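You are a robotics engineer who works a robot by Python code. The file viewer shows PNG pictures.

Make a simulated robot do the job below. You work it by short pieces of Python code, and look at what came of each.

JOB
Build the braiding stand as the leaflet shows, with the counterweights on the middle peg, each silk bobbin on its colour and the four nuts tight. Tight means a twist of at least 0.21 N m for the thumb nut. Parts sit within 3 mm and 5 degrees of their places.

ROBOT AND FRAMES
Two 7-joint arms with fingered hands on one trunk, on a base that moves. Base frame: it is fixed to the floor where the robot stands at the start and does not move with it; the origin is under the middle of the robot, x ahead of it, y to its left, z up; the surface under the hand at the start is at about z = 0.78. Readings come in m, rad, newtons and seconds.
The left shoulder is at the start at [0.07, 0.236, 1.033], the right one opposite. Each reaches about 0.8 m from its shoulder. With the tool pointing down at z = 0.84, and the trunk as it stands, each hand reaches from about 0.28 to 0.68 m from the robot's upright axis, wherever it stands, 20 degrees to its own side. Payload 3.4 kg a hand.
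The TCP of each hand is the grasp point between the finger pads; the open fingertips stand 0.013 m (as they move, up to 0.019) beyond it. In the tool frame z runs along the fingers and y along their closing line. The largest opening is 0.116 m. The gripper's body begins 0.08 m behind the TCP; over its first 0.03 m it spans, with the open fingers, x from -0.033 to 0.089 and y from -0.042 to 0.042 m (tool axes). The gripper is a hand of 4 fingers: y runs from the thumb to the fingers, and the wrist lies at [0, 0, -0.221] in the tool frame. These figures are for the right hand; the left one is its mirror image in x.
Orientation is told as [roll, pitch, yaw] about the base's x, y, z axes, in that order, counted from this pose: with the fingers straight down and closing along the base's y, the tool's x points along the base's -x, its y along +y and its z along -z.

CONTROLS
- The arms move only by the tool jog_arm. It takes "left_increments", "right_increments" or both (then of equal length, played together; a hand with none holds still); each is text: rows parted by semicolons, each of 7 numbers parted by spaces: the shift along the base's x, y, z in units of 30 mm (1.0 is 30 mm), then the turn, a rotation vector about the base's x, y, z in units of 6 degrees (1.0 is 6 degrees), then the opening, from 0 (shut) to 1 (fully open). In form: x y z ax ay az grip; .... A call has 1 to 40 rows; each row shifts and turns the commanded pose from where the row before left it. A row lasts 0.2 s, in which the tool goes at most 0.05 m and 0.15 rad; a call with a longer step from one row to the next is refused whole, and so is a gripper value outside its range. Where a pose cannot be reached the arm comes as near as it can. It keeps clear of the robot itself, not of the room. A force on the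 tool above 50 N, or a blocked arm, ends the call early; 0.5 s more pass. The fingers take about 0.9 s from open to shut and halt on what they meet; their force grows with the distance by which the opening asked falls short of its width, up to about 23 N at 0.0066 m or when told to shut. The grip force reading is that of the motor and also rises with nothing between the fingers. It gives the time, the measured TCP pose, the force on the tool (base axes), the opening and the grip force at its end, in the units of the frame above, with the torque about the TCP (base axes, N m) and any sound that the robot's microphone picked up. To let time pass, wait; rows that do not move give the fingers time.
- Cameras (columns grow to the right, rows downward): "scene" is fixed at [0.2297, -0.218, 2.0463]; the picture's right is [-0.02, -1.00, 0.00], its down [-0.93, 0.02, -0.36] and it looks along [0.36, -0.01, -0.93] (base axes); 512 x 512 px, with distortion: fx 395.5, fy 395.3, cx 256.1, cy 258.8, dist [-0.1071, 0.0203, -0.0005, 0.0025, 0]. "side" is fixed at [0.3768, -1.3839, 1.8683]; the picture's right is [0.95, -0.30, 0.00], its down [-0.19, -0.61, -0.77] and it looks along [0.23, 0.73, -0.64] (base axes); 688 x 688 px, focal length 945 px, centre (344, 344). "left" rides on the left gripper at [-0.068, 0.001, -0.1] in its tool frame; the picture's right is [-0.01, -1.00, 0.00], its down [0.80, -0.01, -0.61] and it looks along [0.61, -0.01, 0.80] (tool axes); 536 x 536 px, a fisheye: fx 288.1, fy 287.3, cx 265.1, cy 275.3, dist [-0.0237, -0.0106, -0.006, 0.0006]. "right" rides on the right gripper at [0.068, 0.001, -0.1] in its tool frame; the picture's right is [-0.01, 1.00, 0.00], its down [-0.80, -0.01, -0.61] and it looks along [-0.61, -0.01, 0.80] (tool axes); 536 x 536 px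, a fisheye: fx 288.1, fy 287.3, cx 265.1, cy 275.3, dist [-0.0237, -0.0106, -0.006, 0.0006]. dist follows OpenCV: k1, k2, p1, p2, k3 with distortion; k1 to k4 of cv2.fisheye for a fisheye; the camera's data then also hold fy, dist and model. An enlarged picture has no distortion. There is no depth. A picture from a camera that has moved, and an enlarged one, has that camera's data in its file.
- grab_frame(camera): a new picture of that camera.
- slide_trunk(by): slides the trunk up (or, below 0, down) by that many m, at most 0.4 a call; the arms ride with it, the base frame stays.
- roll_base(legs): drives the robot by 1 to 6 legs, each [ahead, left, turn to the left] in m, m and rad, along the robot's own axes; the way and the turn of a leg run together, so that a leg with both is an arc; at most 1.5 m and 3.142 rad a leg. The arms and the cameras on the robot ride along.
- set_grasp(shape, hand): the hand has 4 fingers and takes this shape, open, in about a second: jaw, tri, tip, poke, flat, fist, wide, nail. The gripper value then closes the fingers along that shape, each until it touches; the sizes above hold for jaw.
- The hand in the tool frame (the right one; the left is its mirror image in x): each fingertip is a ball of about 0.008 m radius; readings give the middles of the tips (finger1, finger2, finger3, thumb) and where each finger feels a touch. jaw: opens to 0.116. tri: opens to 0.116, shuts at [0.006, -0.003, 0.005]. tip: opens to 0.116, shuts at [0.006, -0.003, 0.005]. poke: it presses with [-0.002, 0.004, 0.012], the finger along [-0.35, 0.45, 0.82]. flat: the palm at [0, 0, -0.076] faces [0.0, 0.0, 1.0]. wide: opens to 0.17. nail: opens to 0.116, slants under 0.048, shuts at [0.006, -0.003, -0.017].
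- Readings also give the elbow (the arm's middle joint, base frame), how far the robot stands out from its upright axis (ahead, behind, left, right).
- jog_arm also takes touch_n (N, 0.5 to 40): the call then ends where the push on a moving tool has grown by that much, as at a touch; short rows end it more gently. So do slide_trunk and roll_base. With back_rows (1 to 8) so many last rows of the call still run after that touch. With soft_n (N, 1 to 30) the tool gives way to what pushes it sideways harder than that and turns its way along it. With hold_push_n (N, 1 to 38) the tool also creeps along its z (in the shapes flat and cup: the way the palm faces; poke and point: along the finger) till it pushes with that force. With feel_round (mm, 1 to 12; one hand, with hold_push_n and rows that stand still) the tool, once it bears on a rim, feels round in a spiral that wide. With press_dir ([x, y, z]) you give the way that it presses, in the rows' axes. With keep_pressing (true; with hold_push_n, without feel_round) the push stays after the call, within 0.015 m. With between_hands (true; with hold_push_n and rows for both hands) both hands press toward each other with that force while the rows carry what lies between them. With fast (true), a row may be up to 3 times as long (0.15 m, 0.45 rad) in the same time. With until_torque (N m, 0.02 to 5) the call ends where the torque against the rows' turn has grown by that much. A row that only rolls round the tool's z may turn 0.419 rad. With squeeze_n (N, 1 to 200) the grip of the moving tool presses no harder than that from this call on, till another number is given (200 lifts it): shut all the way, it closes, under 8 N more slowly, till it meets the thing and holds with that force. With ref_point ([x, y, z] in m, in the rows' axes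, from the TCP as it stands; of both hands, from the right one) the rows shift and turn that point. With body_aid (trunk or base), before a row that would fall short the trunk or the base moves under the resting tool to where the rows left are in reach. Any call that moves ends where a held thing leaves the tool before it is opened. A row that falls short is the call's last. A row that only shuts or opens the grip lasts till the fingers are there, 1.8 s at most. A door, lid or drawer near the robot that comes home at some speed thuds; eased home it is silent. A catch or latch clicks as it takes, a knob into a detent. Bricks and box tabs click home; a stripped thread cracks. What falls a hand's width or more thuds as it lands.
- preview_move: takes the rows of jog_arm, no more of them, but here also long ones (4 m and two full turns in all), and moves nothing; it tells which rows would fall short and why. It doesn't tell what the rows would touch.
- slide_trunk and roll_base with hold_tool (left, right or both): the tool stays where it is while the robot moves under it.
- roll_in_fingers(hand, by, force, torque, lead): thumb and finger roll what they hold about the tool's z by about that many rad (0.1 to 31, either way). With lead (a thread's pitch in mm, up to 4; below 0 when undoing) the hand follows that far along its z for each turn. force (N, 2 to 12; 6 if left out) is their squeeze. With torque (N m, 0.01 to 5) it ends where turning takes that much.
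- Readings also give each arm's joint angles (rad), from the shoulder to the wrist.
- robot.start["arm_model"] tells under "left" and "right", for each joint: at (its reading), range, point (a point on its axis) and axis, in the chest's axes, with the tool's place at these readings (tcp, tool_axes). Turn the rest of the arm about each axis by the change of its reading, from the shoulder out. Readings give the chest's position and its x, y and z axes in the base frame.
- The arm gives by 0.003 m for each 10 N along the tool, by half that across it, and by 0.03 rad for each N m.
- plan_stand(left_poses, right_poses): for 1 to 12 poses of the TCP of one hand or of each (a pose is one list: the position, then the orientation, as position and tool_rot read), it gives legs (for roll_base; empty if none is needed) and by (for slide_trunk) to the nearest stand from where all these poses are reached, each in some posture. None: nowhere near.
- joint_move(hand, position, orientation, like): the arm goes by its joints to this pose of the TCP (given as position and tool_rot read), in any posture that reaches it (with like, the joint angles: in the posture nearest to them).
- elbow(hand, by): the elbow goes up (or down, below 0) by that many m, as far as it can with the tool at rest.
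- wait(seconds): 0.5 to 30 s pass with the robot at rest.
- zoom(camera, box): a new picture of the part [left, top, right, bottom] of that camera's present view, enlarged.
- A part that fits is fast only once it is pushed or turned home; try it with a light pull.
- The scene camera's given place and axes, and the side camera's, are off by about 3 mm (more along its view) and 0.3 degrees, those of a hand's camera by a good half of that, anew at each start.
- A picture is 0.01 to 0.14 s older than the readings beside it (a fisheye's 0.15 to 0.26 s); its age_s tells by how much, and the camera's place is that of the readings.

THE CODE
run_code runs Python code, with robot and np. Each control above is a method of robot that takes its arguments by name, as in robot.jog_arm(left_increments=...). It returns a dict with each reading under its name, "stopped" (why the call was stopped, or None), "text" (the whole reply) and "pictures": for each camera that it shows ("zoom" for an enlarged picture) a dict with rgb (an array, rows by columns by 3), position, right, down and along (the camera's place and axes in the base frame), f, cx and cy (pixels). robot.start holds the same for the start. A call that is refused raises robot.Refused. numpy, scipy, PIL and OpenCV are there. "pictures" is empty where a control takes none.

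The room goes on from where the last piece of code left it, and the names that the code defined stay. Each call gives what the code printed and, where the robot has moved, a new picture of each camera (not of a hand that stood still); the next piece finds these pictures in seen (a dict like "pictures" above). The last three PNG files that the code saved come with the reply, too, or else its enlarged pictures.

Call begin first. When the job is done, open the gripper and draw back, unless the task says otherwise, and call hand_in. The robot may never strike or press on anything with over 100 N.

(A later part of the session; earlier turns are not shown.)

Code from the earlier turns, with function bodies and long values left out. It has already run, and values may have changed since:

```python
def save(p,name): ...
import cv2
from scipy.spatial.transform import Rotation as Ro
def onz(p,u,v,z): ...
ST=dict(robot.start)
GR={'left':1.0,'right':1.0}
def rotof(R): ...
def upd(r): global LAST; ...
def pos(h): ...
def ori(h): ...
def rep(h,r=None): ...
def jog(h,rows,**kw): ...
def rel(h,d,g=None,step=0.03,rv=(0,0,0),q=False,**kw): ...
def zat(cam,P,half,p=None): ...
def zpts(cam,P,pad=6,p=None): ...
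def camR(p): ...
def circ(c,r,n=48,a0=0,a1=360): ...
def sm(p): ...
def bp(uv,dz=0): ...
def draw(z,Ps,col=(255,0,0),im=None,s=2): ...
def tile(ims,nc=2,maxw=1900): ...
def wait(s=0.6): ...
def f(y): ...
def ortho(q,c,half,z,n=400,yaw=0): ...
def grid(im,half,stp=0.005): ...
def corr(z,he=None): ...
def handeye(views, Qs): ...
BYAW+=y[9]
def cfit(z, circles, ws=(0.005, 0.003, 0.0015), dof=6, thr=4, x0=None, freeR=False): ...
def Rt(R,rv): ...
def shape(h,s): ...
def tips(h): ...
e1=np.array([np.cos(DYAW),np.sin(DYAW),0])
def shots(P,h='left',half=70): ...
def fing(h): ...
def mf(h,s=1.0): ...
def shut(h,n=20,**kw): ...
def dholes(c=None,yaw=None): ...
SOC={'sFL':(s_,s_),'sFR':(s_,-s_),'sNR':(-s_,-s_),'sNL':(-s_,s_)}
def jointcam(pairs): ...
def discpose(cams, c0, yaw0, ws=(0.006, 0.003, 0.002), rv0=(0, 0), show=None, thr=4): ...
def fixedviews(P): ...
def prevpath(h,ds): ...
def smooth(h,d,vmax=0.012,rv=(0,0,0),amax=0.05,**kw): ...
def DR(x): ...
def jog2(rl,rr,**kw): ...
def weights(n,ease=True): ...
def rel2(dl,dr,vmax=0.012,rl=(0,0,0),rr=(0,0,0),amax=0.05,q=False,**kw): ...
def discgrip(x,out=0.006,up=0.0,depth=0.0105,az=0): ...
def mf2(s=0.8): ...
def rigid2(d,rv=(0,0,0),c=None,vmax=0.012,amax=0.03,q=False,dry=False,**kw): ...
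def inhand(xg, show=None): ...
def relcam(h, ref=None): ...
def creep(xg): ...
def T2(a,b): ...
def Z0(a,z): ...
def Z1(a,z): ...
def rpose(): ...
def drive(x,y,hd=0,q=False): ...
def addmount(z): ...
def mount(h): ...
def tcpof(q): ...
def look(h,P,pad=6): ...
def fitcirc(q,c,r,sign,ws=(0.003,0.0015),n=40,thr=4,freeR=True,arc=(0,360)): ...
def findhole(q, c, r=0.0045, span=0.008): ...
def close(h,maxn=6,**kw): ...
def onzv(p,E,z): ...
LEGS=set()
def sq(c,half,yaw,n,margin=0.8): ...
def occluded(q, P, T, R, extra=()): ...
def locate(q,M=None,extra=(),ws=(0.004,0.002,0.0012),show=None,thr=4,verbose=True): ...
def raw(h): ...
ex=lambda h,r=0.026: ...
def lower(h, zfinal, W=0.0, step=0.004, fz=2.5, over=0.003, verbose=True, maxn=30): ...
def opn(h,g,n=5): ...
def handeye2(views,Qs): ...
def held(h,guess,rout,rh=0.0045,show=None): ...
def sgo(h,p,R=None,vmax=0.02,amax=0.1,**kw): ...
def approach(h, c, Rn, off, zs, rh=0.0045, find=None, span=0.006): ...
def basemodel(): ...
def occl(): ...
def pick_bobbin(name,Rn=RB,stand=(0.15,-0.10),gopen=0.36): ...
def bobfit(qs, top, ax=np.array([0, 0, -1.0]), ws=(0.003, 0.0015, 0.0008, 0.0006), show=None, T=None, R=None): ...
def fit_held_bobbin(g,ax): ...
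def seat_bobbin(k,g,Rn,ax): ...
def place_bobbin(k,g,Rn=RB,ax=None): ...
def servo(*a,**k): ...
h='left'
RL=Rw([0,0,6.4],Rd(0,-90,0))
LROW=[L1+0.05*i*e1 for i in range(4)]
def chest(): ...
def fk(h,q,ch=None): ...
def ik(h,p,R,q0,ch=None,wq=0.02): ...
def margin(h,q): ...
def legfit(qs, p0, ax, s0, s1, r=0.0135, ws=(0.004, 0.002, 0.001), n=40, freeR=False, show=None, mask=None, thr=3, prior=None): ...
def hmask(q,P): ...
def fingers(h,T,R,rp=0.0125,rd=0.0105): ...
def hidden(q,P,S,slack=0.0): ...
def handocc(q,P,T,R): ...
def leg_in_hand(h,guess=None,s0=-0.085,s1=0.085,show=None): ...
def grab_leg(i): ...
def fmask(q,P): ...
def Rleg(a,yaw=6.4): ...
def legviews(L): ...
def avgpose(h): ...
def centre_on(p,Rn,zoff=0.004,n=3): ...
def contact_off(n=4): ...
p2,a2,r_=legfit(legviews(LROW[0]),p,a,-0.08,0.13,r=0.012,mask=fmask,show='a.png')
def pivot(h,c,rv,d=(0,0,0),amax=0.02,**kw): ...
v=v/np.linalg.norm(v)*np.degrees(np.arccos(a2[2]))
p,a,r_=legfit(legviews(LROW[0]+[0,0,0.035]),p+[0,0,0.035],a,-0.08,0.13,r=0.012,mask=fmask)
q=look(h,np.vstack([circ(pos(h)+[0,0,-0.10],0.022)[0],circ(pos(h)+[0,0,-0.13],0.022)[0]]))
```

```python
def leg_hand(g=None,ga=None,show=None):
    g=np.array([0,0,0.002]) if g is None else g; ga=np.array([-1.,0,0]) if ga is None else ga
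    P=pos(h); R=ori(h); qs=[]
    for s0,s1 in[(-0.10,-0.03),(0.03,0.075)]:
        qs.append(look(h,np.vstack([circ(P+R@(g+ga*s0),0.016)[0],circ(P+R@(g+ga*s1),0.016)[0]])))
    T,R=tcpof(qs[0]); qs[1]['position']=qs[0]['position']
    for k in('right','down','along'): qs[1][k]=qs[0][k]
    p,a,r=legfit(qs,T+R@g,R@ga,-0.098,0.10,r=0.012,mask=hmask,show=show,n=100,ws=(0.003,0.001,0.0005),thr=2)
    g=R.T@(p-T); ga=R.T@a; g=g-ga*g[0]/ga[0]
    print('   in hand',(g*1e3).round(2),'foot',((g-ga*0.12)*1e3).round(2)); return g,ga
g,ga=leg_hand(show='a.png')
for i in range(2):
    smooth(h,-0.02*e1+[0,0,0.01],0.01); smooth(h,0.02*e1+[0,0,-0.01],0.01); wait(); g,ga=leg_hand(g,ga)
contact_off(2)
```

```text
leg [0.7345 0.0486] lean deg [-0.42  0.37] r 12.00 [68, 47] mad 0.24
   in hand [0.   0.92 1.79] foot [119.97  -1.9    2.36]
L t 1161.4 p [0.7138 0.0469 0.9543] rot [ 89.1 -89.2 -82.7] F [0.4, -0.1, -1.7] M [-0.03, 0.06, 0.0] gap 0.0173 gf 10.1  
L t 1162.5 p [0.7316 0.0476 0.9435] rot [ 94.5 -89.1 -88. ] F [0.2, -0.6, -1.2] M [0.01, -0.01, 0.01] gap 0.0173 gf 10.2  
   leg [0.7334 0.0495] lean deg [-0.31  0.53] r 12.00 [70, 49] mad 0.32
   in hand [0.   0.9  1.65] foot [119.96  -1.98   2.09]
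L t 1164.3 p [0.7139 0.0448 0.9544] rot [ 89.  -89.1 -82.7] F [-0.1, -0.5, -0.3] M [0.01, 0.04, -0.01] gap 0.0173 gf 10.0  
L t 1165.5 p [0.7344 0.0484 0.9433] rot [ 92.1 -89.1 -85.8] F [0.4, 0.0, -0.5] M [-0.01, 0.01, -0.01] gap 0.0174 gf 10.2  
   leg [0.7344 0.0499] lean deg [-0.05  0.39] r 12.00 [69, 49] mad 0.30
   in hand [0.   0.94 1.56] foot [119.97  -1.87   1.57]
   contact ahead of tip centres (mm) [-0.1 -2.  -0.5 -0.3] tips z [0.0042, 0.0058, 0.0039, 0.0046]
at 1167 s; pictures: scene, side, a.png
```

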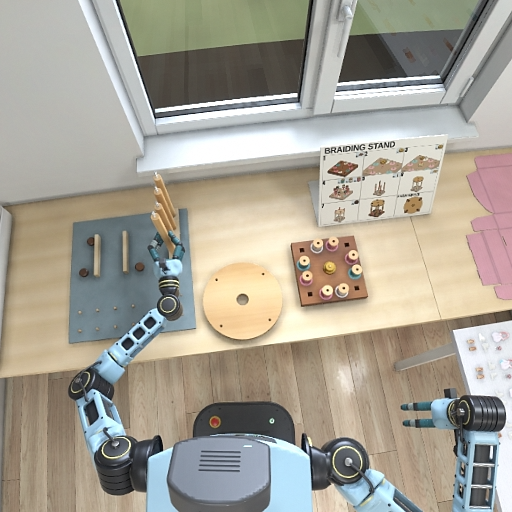

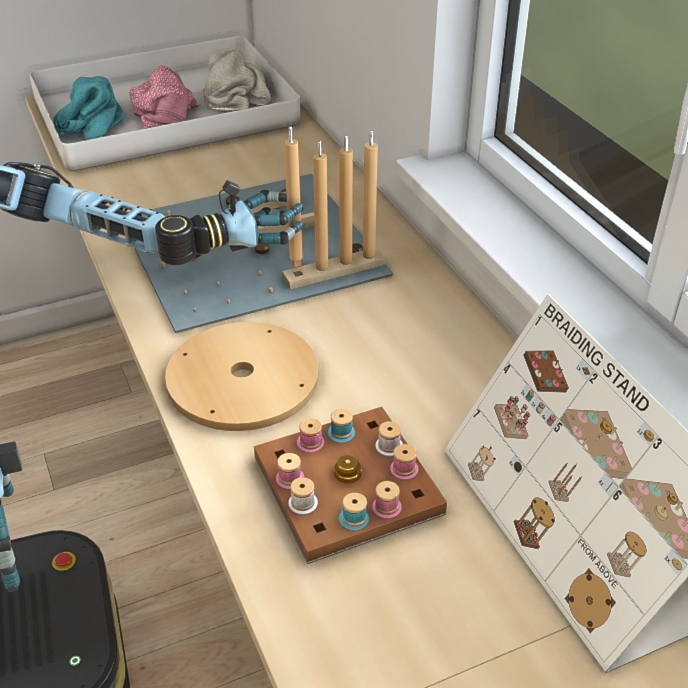

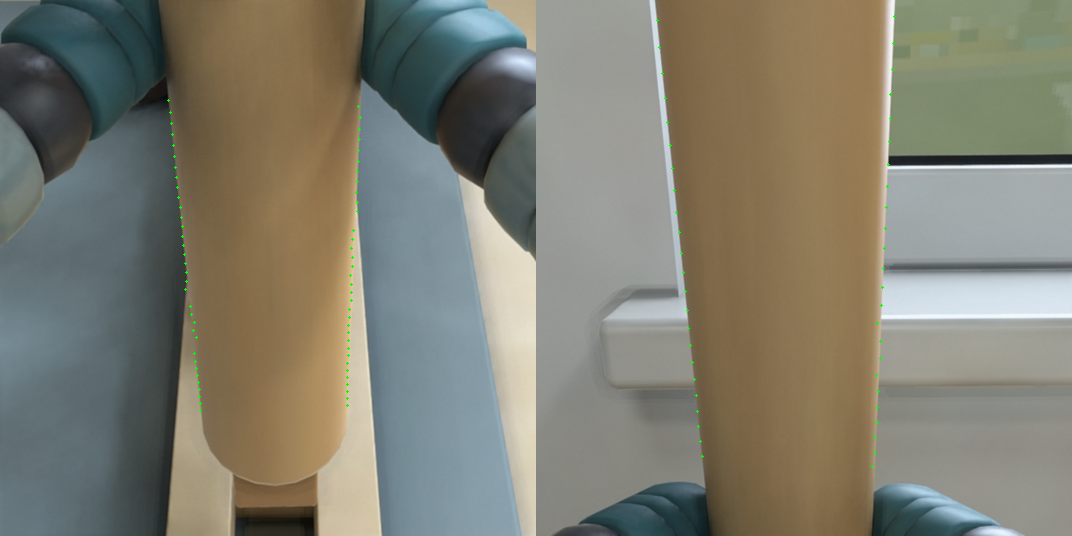

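```python
p,a,r_=legfit(legviews(LROW[0]+[0,0,0.035]),pos(h)+ori(h)@g,ori(h)@ga,-0.08,0.13,r=0.012,mask=fmask)
foot=p-a*0.12; d=LROW[0]-foot; d[2]=0; print(d)
rel(h,d,q=True); wait()
ok=lower(h,0.9055,W=0.65,step=0.006,verbose=False); print(ok,pos(h),LAST['left_mean force'])
opn(h,0.42); wait()
p,a,r_=legfit(legviews(LROW[0]),LROW[0],np.array([0,0,1.]),-0.08,0.13,r=0.012,mask=fmask)
def pinch_leg(p,zoff=0.0058,sq=8):
    for k in range(3):
        centre_on(p,RL,zoff)
        close(h,squeeze_n=sq); D=contact_off(4); m=np.nanmean(D)
        if not np.isnan(D).any() and abs(m)<0.45: return True
        opn(h,0.42); zoff-=np.clip(m*0.002,-0.003,0.003); print('   again with',zoff)
    return False
if abs(a[0])<0.02:
    print(pinch_leg(p)); g,ga=leg_hand(np.array([0,0,0.004]),show='a.png')
```

```text
leg [0.7343 0.0496] lean deg [0.04 0.6 ] r 12.00 [51, 59] mad 0.17
[0.0043 0.0011 0.    ]
True [0.7383 0.0487 0.9059] [0.16, 0.07, 1.89]
   leg [0.7378 0.0498] lean deg [0.09 0.06] r 12.00 [80, 60] mad 0.16
   move [-4.8 -0.2  1.2] [-0.95 -0.14 -0.01]
   move [ 0.2 -1.1  1.1] [ 0.02  0.21 -0.06]
   move [-1.3  1.2 -0.3] [ 0.06  0.36 -0.05]
   tips [[-0.0194, 0.0206, 0.0047], [0.0193, 0.0182, 0.0051], [0.0187, -0.0157, 0.0048], [-0.0185, -0.0155, 0.0046]] touch [[-0.0187, 0.0149, 0.0064], [0.0178, 0.0131, 0.006], [0.0193, -0.011, 0.0046], [-0.0187, -0.0097, 0.0063]] gap 0.0161 gf 8.2
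   contact ahead of tip centres (mm) [1.2 1.4 0.2 1.2] tips z [0.0049, 0.0051, 0.0048, 0.0046]
   again with 0.003787499999999999
   move [1.9 0.2 0.5] [0.06 0.37 0.04]
   move [ 0.8  0.  -0.1] [0.14 0.33 0.04]
   tips [[-0.0184, 0.02, 0.0042], [0.0189, 0.0191, 0.005], [0.0187, -0.0157, 0.0041], [-0.0184, -0.0135, 0.0047]] touch [[-0.0185, 0.0152, 0.0037], [0.0182, 0.0137, 0.0037], [0.0193, -0.0108, 0.0034], [-0.0177, -0.0087, 0.0037]] gap 0.0166 gf 8.0
   contact ahead of tip centres (mm) [-0.2 -0.8 -0.3 -0.9] tips z [0.0042, 0.005, 0.0041, 0.0047]
   again with 0.004849999999999999
   move [-0.2 -0.1 -0. ] [0.14 0.33 0.04]
   move [-0.2 -0.5 -0.4] [0.14 0.33 0.03]
   tips [[-0.0188, 0.019, 0.0053], [0.019, 0.0194, 0.0043], [0.0189, -0.0159, 0.0038], [-0.0174, -0.0149, 0.0051]] touch [[-0.0187, 0.0143, 0.0037], [0.0181, 0.0126, 0.0037], [0.0192, -0.01, 0.0037], [-0.0186, -0.0102, 0.0041]] gap 0.0164 gf 7.8
   contact ahead of tip centres (mm) [-1.6 -0.2 -0.8 -0.7] tips z [0.0053, 0.0043, 0.0038, 0.0051]
   again with 0.0065375
False
   leg [0.7378 0.0486] lean deg [ 0.08 -0.04] r 12.00 [82, 56] mad 0.36
   in hand [ 0.   -0.52  3.28] foot [120.    -0.22   2.31]
at 1218 s; pictures: scene, left, side, a.png
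```

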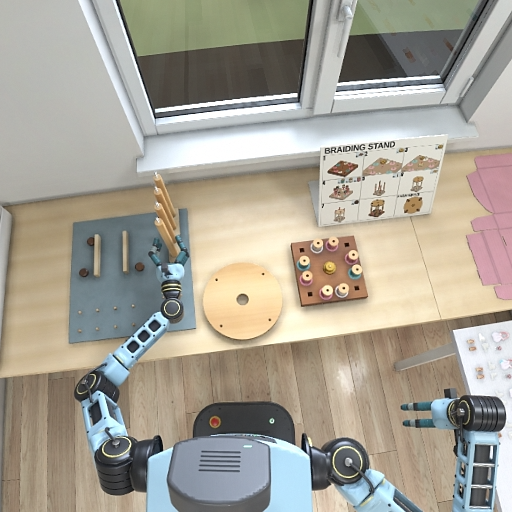

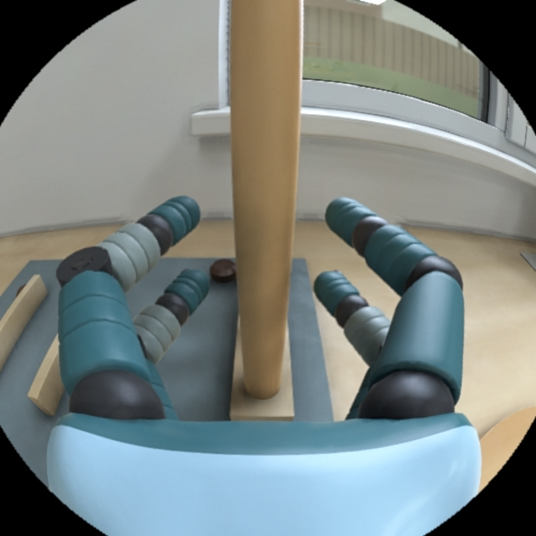

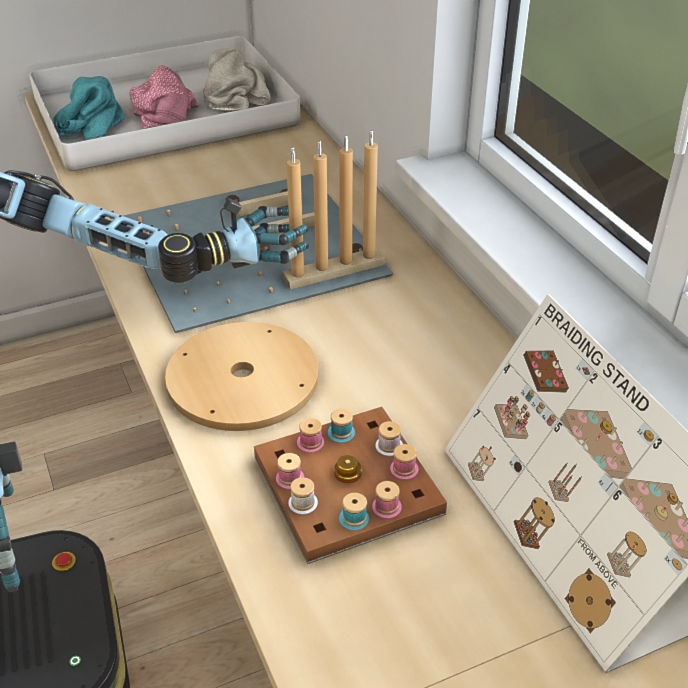

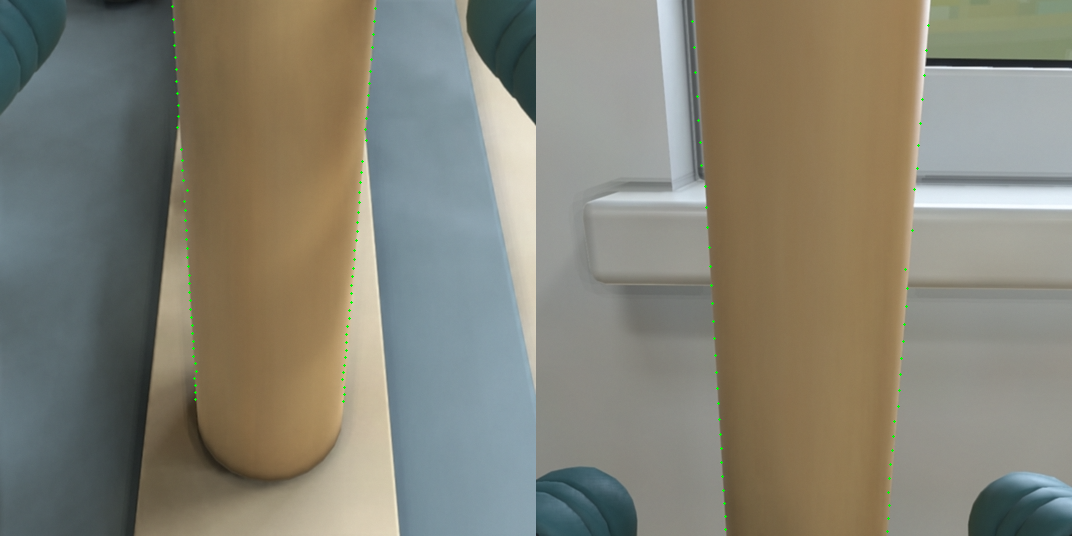

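```python
def pinch_leg(zt=0.0055,sq=8):
    for att in range(3):
        g=np.array([0,0,0.004]); ga=np.array([-1.,0,0])
        for k in range(6):
            wait(); g,ga=leg_hand(g,ga); e=np.array([0,g[1],g[2]-zt])
            if abs(e[2])<0.0005 and abs(e[1])<0.001: break
            rel(h,ori(h)@e*(0.8 if np.linalg.norm(e)<0.002 else 1),q=True); g=g-e
        close(h,squeeze_n=sq); D=contact_off(3); g,ga=leg_hand(g,ga)
        if not np.isnan(D).any() and 0.0036<g[2]<0.0056: return g,ga
        opn(h,0.42); zt+=0.0046-g[2]
    raise RuntimeError('pinch not balanced')
def lift_leg(g,ga):
    for i in range(4):
        r=rel(h,[0,0,0.007],step=0.0035,q=True,touch_n=4); assert not r['stopped']
    wait(); return leg_hand(g,ga)
g,ga=pinch_leg(); g,ga=lift_leg(g,ga)
for i in range(2):
    smooth(h,-0.02*e1+[0,0,0.01],0.01); smooth(h,0.02*e1+[0,0,-0.01],0.01); wait(); g,ga=leg_hand(g,ga)
contact_off(2)
q=look(h,np.vstack([circ(pos(h)+[0,0,-0.10],0.018)[0],circ(pos(h)+[0,0,-0.125],0.018)[0]]))
save(tile([q['rgb'],cv2.resize(zat('side',pos(h)+[0,0,-0.11],20)['rgb'],(536,536))],2),'a.png')
```

```text
leg [0.7378 0.0486] lean deg [ 0.15 -0.04] r 12.00 [82, 58] mad 0.30
   in hand [ 0.   -0.5   3.31] foot [119.99  -0.19   2.21]
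   leg [0.7375 0.0489] lean deg [ 0.06 -0.09] r 12.00 [81, 58] mad 0.37
   in hand [ 0.   -0.14  5.96] foot [120.     0.18   5.08]
   tips [[-0.0188, 0.0191, 0.0054], [0.0194, 0.0185, 0.0058], [0.0186, -0.0163, 0.0035], [-0.0178, -0.0155, 0.0041]] touch [[-0.0198, 0.0131, 0.0051], [0.0191, 0.013, 0.0064], [0.0189, -0.0108, 0.0047], [-0.0187, -0.0105, 0.005]] gap 0.0182 gf 8.1
   contact ahead of tip centres (mm) [-0.3  0.5  1.8  0.6] tips z [0.0054, 0.0058, 0.0035, 0.0041]
   leg [0.7374 0.0504] lean deg [-0.12  0.72] r 12.00 [64, 51] mad 0.27
   in hand [0.   1.29 6.19] foot [119.99  -0.2    5.56]
   leg [0.7373 0.0489] lean deg [ 0.1  -0.07] r 12.00 [82, 59] mad 0.37
   in hand [ 0.   -0.14  5.96] foot [120.     0.16   4.99]
   leg [0.7387 0.0495] lean deg [ 0.18 -0.13] r 12.00 [81, 58] mad 0.31
   in hand [ 0.   -0.33  3.91] foot [120.     0.01   2.97]
   tips [[-0.0183, 0.0183, 0.0054], [0.0193, 0.0185, 0.0037], [0.0188, -0.0172, 0.004], [-0.0179, -0.0171, 0.0047]] touch [[-0.0188, 0.0122, 0.0048], [0.0193, 0.0123, 0.0025], [0.0191, -0.0112, 0.0035], [-0.0177, -0.0124, 0.0043]] gap 0.02 gf 7.7
   contact ahead of tip centres (mm) [-1.5 -1.1 -1.  -0.7] tips z [0.0054, 0.0037, 0.004, 0.0047]
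   leg [0.7378 0.0498] lean deg [-0.28  0.16] r 12.00 [69, 48] mad 0.26
   in hand [0.   0.23 3.1 ] foot [120.    -0.16   2.95]
   leg [0.7383 0.0493] lean deg [ 0.14 -0.13] r 12.00 [82, 58] mad 0.31
   in hand [ 0.   -0.36  3.7 ] foot [120.    -0.04   2.81]
   leg [0.7366 0.0489] lean deg [ 0.14 -0.13] r 12.00 [86, 56] mad 0.37
   in hand [0.   0.23 4.72] foot [120.     0.55   3.76]
   leg [0.737  0.0491] lean deg [ 0.21 -0.15] r 12.00 [84, 58] mad 0.32
   in hand [0.   0.19 4.96] foot [119.99   0.53   3.89]
   tips [[-0.0187, 0.0168, 0.004], [0.0186, 0.0172, 0.0051], [0.0192, -0.0185, 0.0045], [-0.0182, -0.0183, 0.0046]] touch [[-0.0194, 0.0122, 0.0046], [0.0183, 0.0124, 0.0045], [0.0187, -0.013, 0.0045], [-0.0195, -0.0119, 0.003]] gap 0.0207 gf 7.6
   contact ahead of tip centres (mm) [-0.1 -1.3 -0.3 -0.3] tips z [0.004, 0.0051, 0.0045, 0.0046]
   leg [0.7365 0.0485] lean deg [-0.23 -0.37] r 12.00 [69, 50] mad 0.32
   in hand [ 0.   -0.21  4.51] foot [120.     0.54   4.36]
   leg [0.7368 0.0481] lean deg [ 0.47 -0.19] r 12.00 [67, 46] mad 0.40
   in hand [ 0.   -0.14  4.55] foot [119.99   0.59   2.8 ]
L t 1248.7 p [0.7112 0.0444 0.9448] rot [-161.6  -89.7  167.9] F [-0.1, 0.1, -0.5] M [0.01, 0.01, 0.0] gap 0.0195 gf 7.8  
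L t 1249.7 p [0.7312 0.0488 0.935 ] rot [-171.9  -89.6  178.4] F [0.5, 0.3, -0.9] M [0.01, 0.01, -0.02] gap 0.0195 gf 7.6  
   leg [0.736  0.0485] lean deg [ 0.56 -0.18] r 12.00 [67, 49] mad 0.38
   in hand [ 0.   -0.13  4.41] foot [119.98   0.55   2.61]
L t 1251.5 p [0.7115 0.0469 0.9457] rot [-151.4  -89.8  157.8] F [-0.1, 1.4, -0.2] M [0.0, -0.01, -0.03] gap 0.0195 gf 8.3  
L t 1252.5 p [0.7303 0.0483 0.9353] rot [-166.4  -89.8  172.5] F [-0.2, 0.1, -1.1] M [0.01, 0.0, -0.02] gap 0.0195 gf 8.0  
   leg [0.7349 0.0491] lean deg [ 0.75 -0.18] r 12.00 [66, 50] mad 0.34
   in hand [ 0.   -0.11  4.43] foot [119.99   0.6    2.72]
   contact ahead of tip centres (mm) [ 0.9 -0.3 -0.6 -1.6] tips z [0.004, 0.0047, 0.0045, 0.0054]
at 1254 s; pictures: scene, left, side, a.png
```

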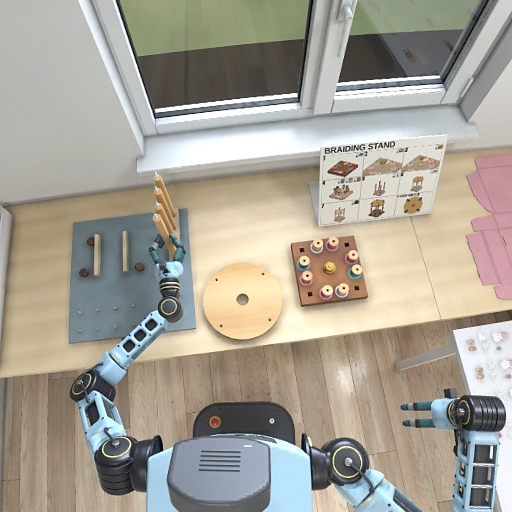

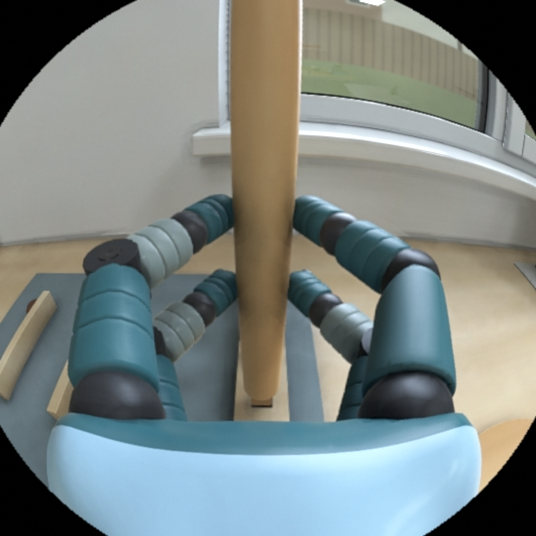

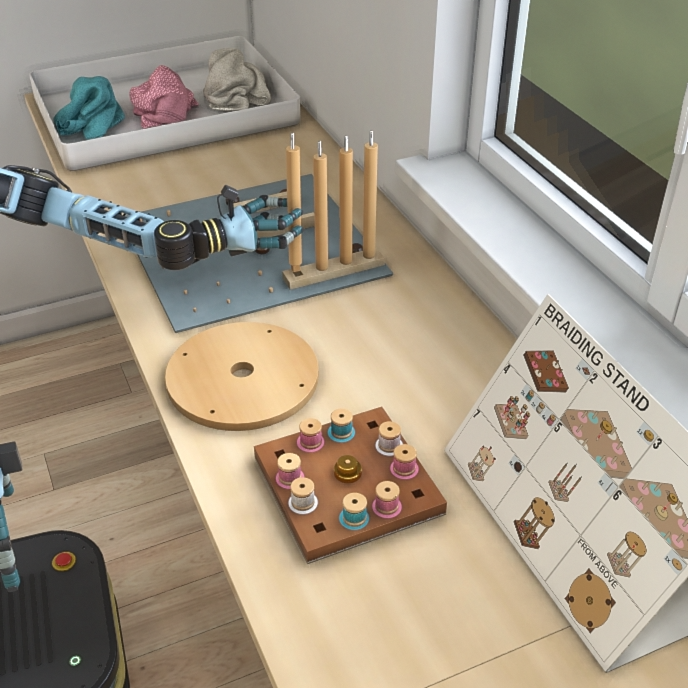

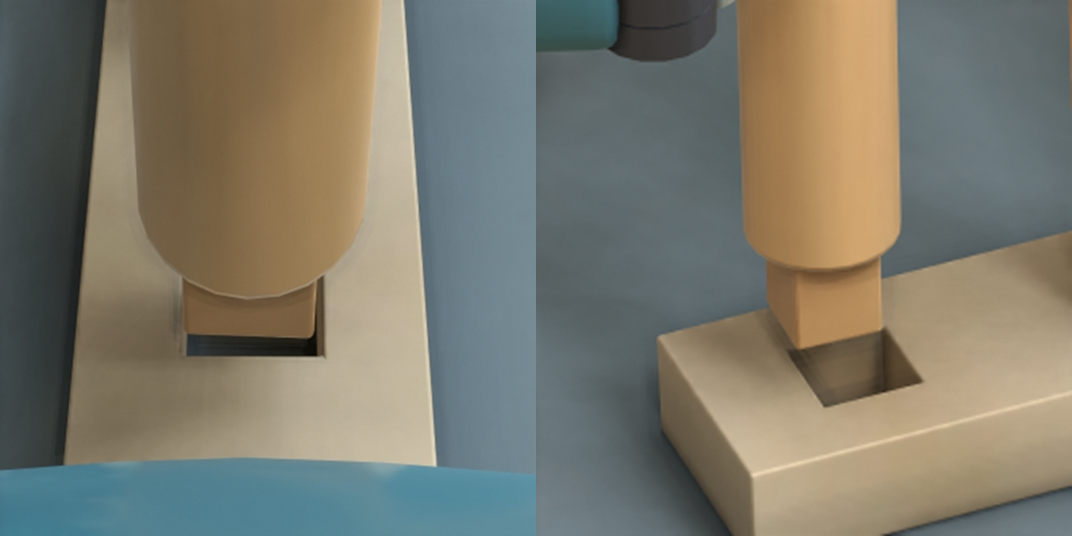

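```python
print(pos(h),ST['left_joints'] if 'left_joints' in ST else [k for k in ST if 'joint' in k], SOC, LEGS)
sgo(h,pos(h)+[-0.01,0,0.05],RL,vmax=0.008)
sgo(h,pos(h)+[-0.02,-0.10,0.0],RL,vmax=0.012)
print({k:ST[k] for k in ST if 'joint' in k or 'elbow' in k}); print(chest()[0])
wait(); g,ga=leg_hand(g,ga,show='a.png')
```

```text
[0.7301 0.0482 0.9353] ['left_joint angles', 'right_joint angles', "left joints allow a turn about the tool's z of", "right joints allow a turn about the tool's z of"] {'sFL': (0.078, 0.078), 'sFR': (0.078, -0.078), 'sNR': (-0.078, -0.078), 'sNL': (-0.078, 0.078)} set()
L t 1256.5 p [0.7214 0.0468 0.9837] rot [-153.6  -89.8  159.9] F [1.2, -0.6, -1.4] M [0.01, -0.07, 0.02] gap 0.0195 gf 8.4  
L t 1259.1 p [ 0.7027 -0.0513  0.9853] rot [ 16.7 -89.6 -10.1] F [0.3, 0.4, -1.6] M [0.01, 0.01, -0.01] gap 0.0195 gf 7.9  
{'left_joint angles': [0.759, 0.449, -1.065, 1.724, 2.52, 1.147, -0.178], 'left_elbow': [0.3032, 0.1746, 0.9604], 'right_joint angles': [1.466, 2.468, -1.028, 2.281, -1.185, 1.873, 1.47], 'right_elbow': [-0.0759, -0.5859, 1.1686], "left joints allow a turn about the tool's z of": [3.316, -2.967], "right joints allow a turn about the tool's z of": [1.571, -4.538]}
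[ 0.0517 -0.1604  1.1336]
   leg [ 0.7076 -0.0509] lean deg [ 1.46 -0.17] r 12.00 [69, 48] mad 0.22
   in hand [ 0.   -0.12  4.43] foot [119.98   0.51   2.15]
at 1260 s; pictures: scene, left, side, a.png
```

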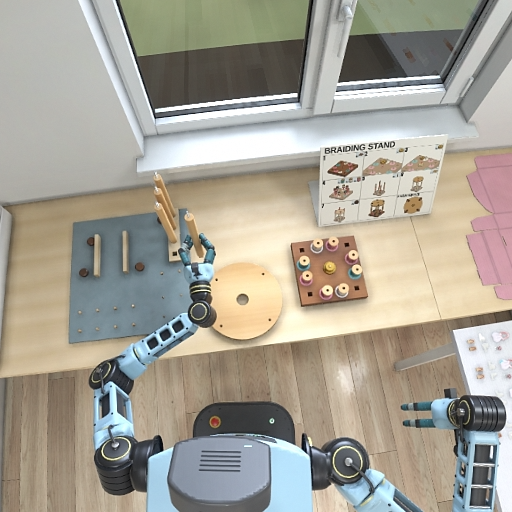

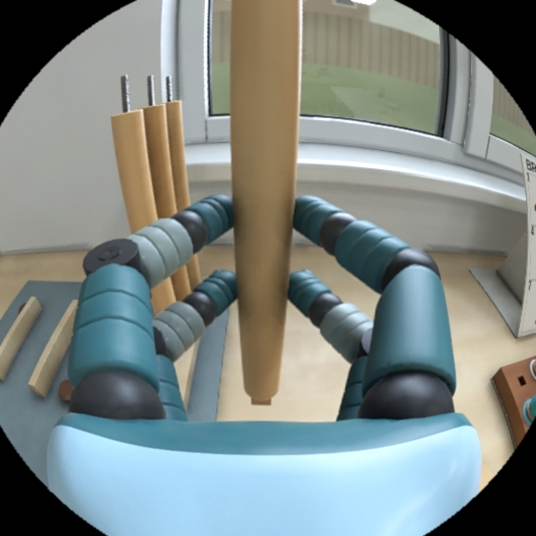

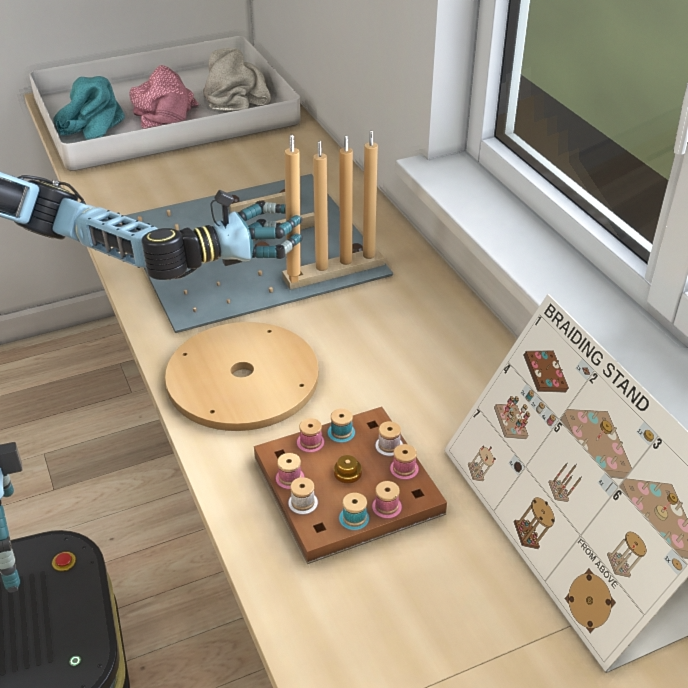

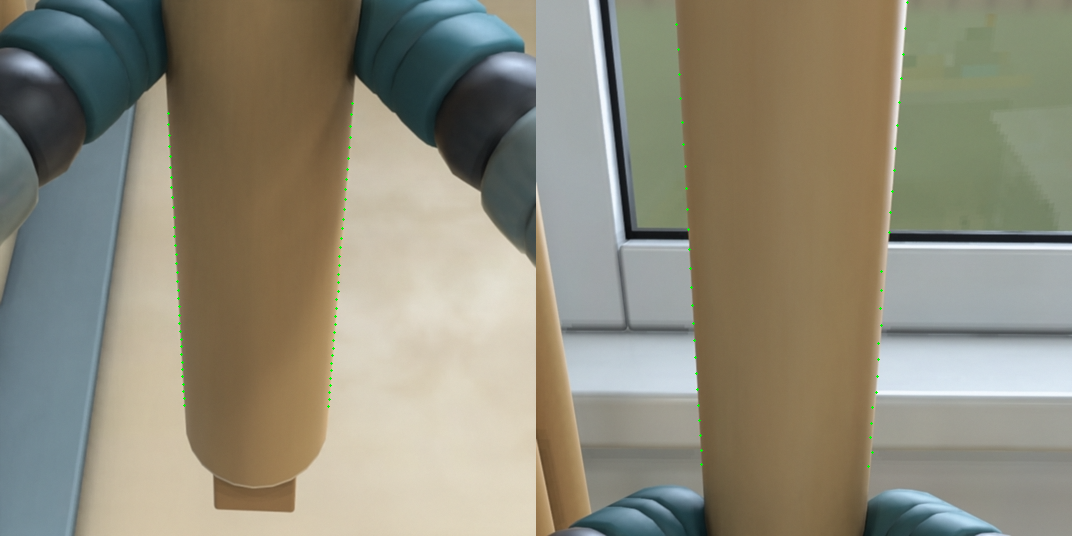

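```python
drive(0.10,-0.58)
S=bp(SOC['sFR']); print(S,pos(h))
def legpose(g,ga,S,zfoot,yaw=None):
    # hand pose that stands the held leg upright, foot over S
    yaw=np.degrees(BYAW) if yaw is None else yaw
    Rw_=Rleg([0,0,1.],yaw)               # frame of an upright leg (x down)
    x=-ga/np.linalg.norm(ga); z=np.array([0,0,1.]); z=z-x*(z@x); z/=np.linalg.norm(z); Rh=np.c_[x,np.cross(z,x),z]
    R=Rw_@Rh.T
    return np.array([S[0],S[1],zfoot])-R@(g-ga*0.12),R
p,R=legpose(g,ga,S,0.862); print(p,rotof(R))
q0=np.array(ST['left_joint angles'])
for z in(0.862,0.82,0.79):
    p_,R_=legpose(g,ga,S,z); q,e=ik(h,p_,R_,q0); print(z,q.round(2),round(e,4),margin(h,q).min().round(2),fk(h,q)[2][3].round(3)); q0=q
sgo(h,p,R,vmax=0.01)
wait(); g,ga=leg_hand(g,ga)
```

```text
robot [ 0.0911 -0.5843 -0.022 ] 
[ 0.7571 -0.5382  0.8083] [ 0.7475 -0.4857  0.9863]
[ 0.7526 -0.5385  0.9819] [-2.8726 -1.5511  2.9809]
0.862 [ 0.8   0.26 -1.12  1.55  2.43  1.19 -0.14] 0.0 0.43 [ 0.37  -0.305  0.955]
0.82 [ 0.76  0.25 -1.16  1.45  2.35  1.15 -0.02] 0.0 0.52 [ 0.363 -0.309  0.945]
0.79 [ 0.74  0.23 -1.19  1.37  2.29  1.13  0.06] 0.0 0.57 [ 0.358 -0.315  0.94 ]
L t 1264.7 p [ 0.7529 -0.5401  0.9806] rot [-159.3  -89.1  165.5] F [-0.1, 1.2, -0.1] M [0.0, 0.02, 0.01] gap 0.0197 gf 8.3  
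   leg [ 0.7563 -0.5404] lean deg [0.68 0.28] r 12.00 [70, 45] mad 0.25
   in hand [ 0.   -0.23  4.1 ] foot [119.96   0.11   0.9 ]
at 1265 s; pictures: scene, right, left, side, 1932_zoom.png, 1934_zoom.png
```

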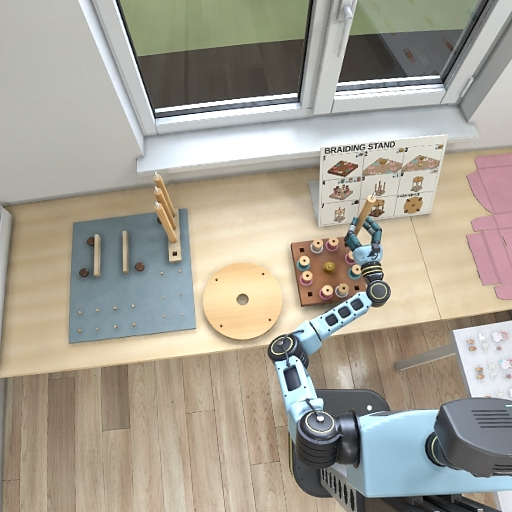

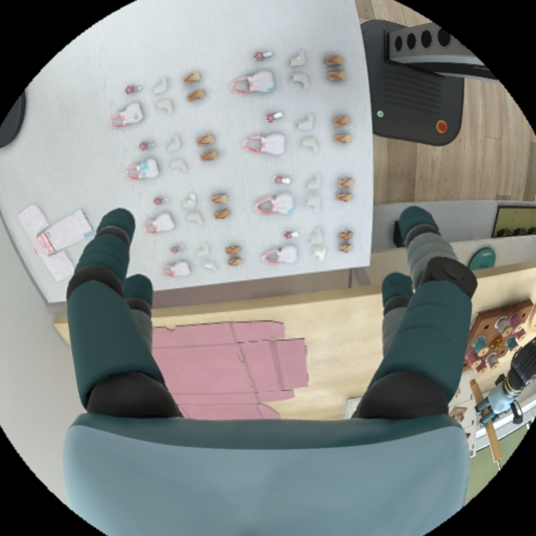

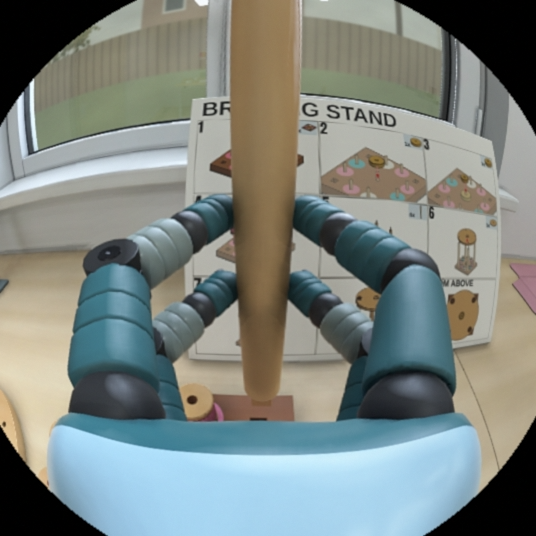

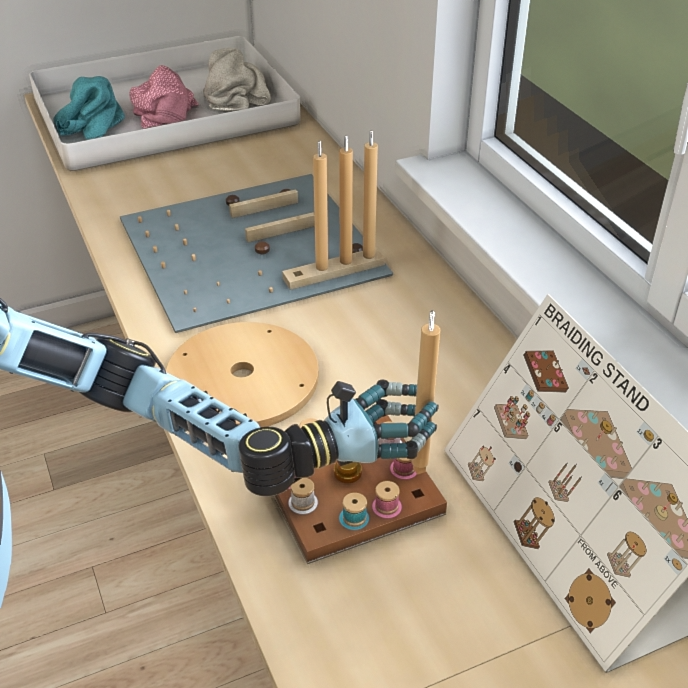

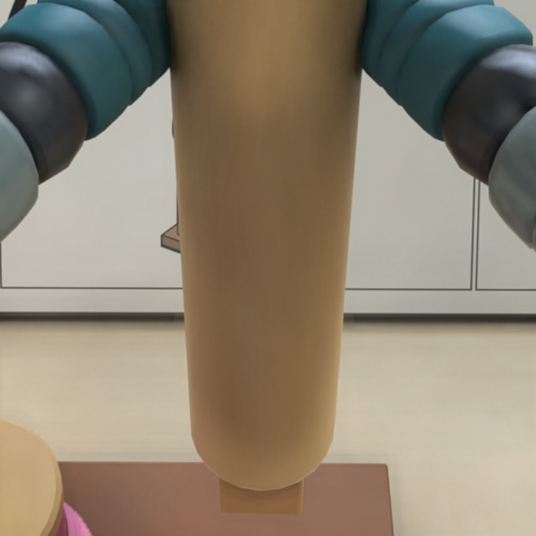

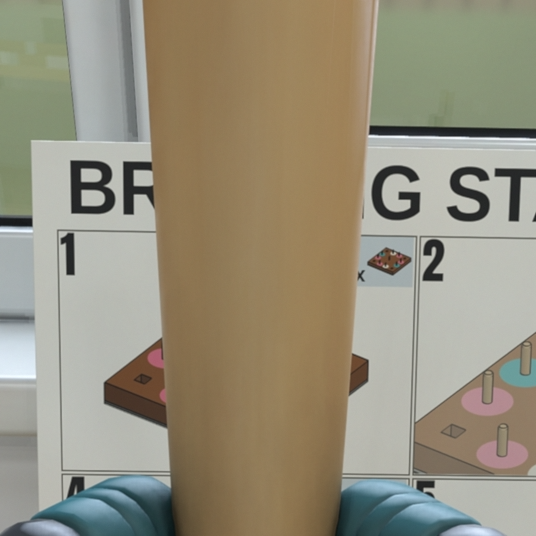

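```python
p,R=legpose(g,ga,S,0.8145); sgo(h,p,R,vmax=0.008)
wait()
def footviews(S):
    P=np.vstack([circ(S,0.025)[0],circ(S+[0,0,0.035],0.025)[0]])
    return fixedviews(P)+[look(h,P)]
def showfoot(S,name='a.png'):
    V=footviews(S); save(tile([draw(q,sq(S,0.0075,BYAW,5,1)[0],s=1) for q in V],3),name); return V
g,ga=leg_hand(g,ga)
T,Rh=pos(h),ori(h)
Vs=legviews(T+Rh@g); pf,af,_=legfit(Vs,T+Rh@g,Rh@ga,-0.095,0.135,r=0.012,mask=fmask)
print('foot by fixed cams',pf-af*0.12,'by arm',T+Rh@(g-ga*0.12),'socket',S)
V=showfoot(S)
```

```text
L t 1267.3 p [ 0.752  -0.5377  0.9353] rot [ 174.8  -88.1 -168.4] F [-0.5, -0.4, -0.1] M [-0.02, -0.02, 0.03] gap 0.0198 gf 8.6  
   leg [ 0.7566 -0.5389] lean deg [-0.37 -0.34] r 12.00 [70, 49] mad 0.25
   in hand [ 0.   -0.12  4.15] foot [119.96   0.16   1.08]
   leg [ 0.7575 -0.5388] lean deg [-0.54 -0.54] r 12.00 [47, 53] mad 0.64
foot by fixed cams [ 0.7587 -0.5377  0.8154] by arm [ 0.7569 -0.5365  0.8154] socket [ 0.7571 -0.5382  0.8083]
at 1268 s; pictures: scene, left, side, a.png
```

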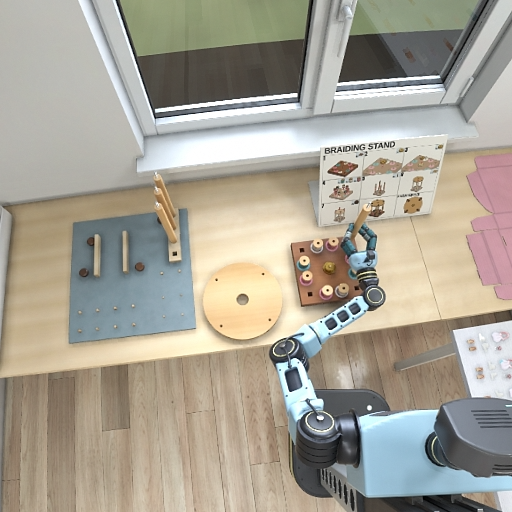

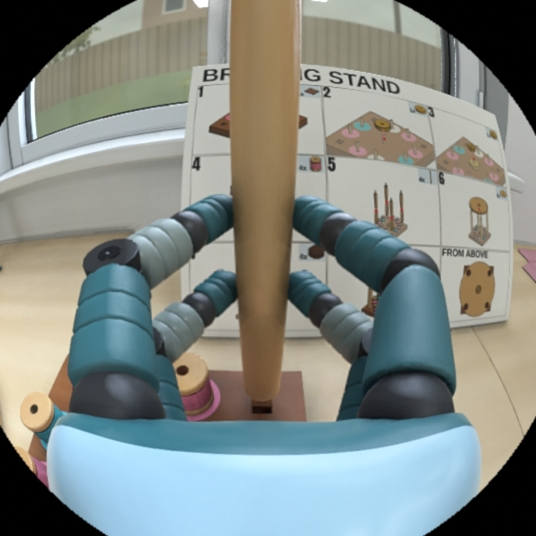

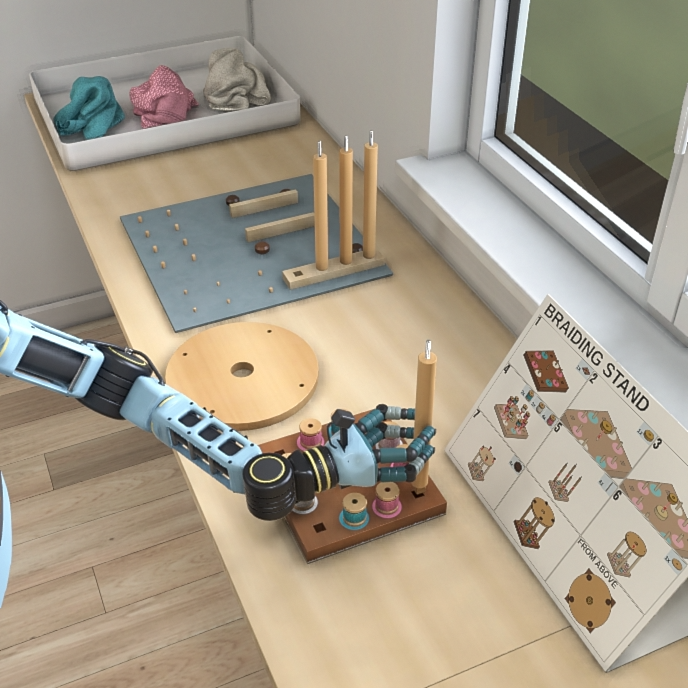

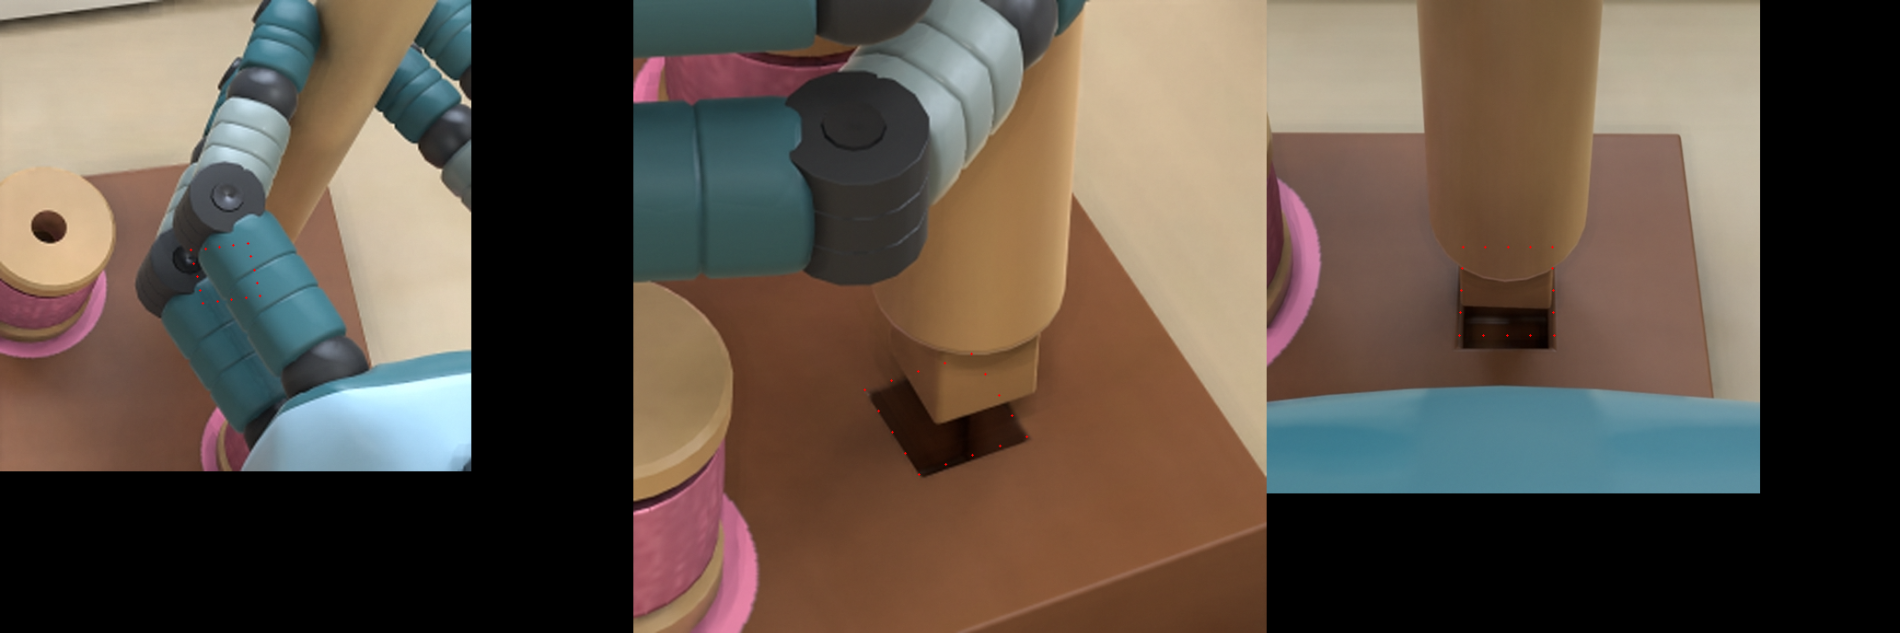

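```python
qs_=V[1]
sc=qs_['rgb'].shape[0]/633
px=lambda u,v:((u-633)*sc,v*sc)
for z in (0.8145,0.8155):
    A=np.array([onz(qs_,*px(*p),z) if False else onzv(qs_,np.array([px(*p)]),np.array([z]))[0] for p in[(891,340),(941,421),(1036,392)]])
    print(z,(A[0]+A[2])/2-S,np.linalg.norm(A[0]-A[1]),np.linalg.norm(A[2]-A[1]),np.degrees(np.arctan2(*(A[2]-A[1])[1::-1])),np.degrees(np.arctan2(*(A[0]-A[1])[1::-1]))-90)
A=np.array([onzv(qs_,np.array([px(*p)]),np.array([S[2]]))[0] for p in[(868,393),(922,476),(1029,438)]])
print((A[0]+A[2])/2-S,np.linalg.norm(A[0]-A[1]),np.linalg.norm(A[2]-A[1]),np.degrees(np.arctan2(*(A[2]-A[1])[1::-1])),np.degrees(np.arctan2(*(A[0]-A[1])[1::-1]))-90)
P=np.vstack([circ(S,0.014)[0],circ(S+[0,0,0.02],0.014)[0]])
V2=[corr(zpts('side',P)),look(h,P)]
save(tile([q['rgb'] for q in V2],2),'a.png')
```

```text
0.8145 [0.0028 0.0015 0.0062] 0.014398485935259444 0.013027653804358247 3.695190472950235 4.856960508877975
0.8155 [0.0024 0.0007 0.0072] 0.014384810889867665 0.013015280714720747 3.6951904729509564 4.8569605088777195
[ 0.0003 -0.0005 -0.    ] 0.014852340103396094 0.015062038771958526 6.6281568832326325 6.272824008360601
at 1268 s; pictures: a.png
```

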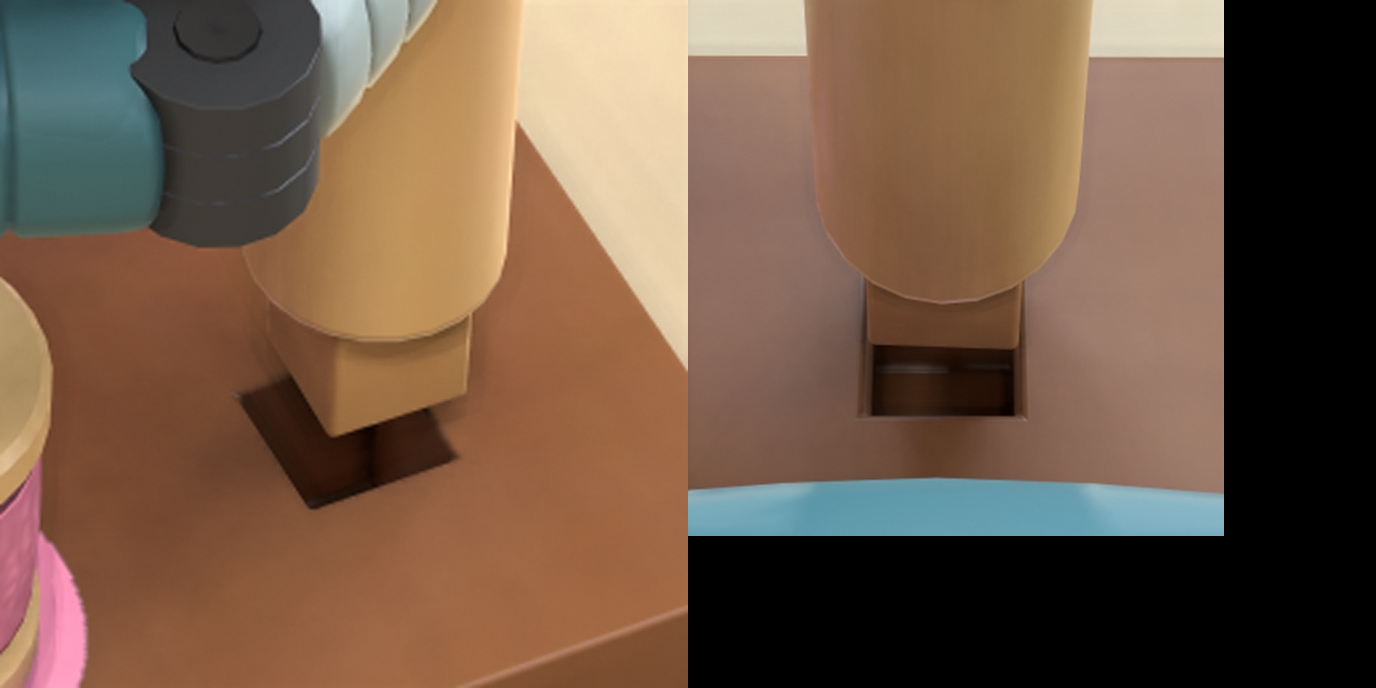

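```python
def legworld(g,ga):
    T,Rh=pos(h),ori(h)
    Vs=legviews(T+Rh@g); pf,af,_=legfit(Vs,T+Rh@g,Rh@ga,-0.095,0.135,r=0.012,mask=fmask)
    return pf-af*0.12,af
def footpic(S,name='a.png'):
    P=np.vstack([circ(S,0.014)[0],circ(S+[0,0,0.02],0.014)[0]])
    V2=[corr(zpts('side',P)),look(h,P)]; save(tile([q['rgb'] for q in V2],2),name); return V2
ft,af=legworld(g,ga)
rv=np.degrees(np.cross(af,[0,0,1.]))+[0,0,1.7]
pivot(h,ft,rv,d=np.r_[(S-ft)[:2],-0.003])
for k in range(4):
    wait(); ft,af=legworld(g,ga); e=S-ft; print('err',(e*1e3).round(2))
    if np.linalg.norm(e[:2])<0.0005: break
    rel(h,[e[0]*0.8,e[1]*0.8,0],q=True)
g,ga=leg_hand(g,ga)
V2=footpic(S)
```

```text
leg [ 0.7575 -0.5388] lean deg [-0.54 -0.54] r 12.00 [47, 53] mad 0.63
L t 1268.6 p [ 0.7521 -0.5383  0.9325] rot [-155.7  -88.7  163.5] F [0.0, 1.0, -1.0] M [0.0, -0.02, -0.01] gap 0.0198 gf 7.5  
   leg [ 0.7575 -0.5385] lean deg [0.16 0.51] r 12.00 [50, 51] mad 0.40
err [-0.16  1.4  -4.28]
   leg [ 0.7572 -0.5367] lean deg [0.13 0.53] r 12.00 [51, 51] mad 0.26
err [ 0.15 -0.41 -4.57]
   leg [ 0.7568 -0.5365] lean deg [0.28 0.54] r 12.00 [70, 49] mad 0.27
   in hand [ 0.   -0.13  4.18] foot [119.96   0.13   1.07]
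at 1271 s; pictures: scene, left, side, a.png
```

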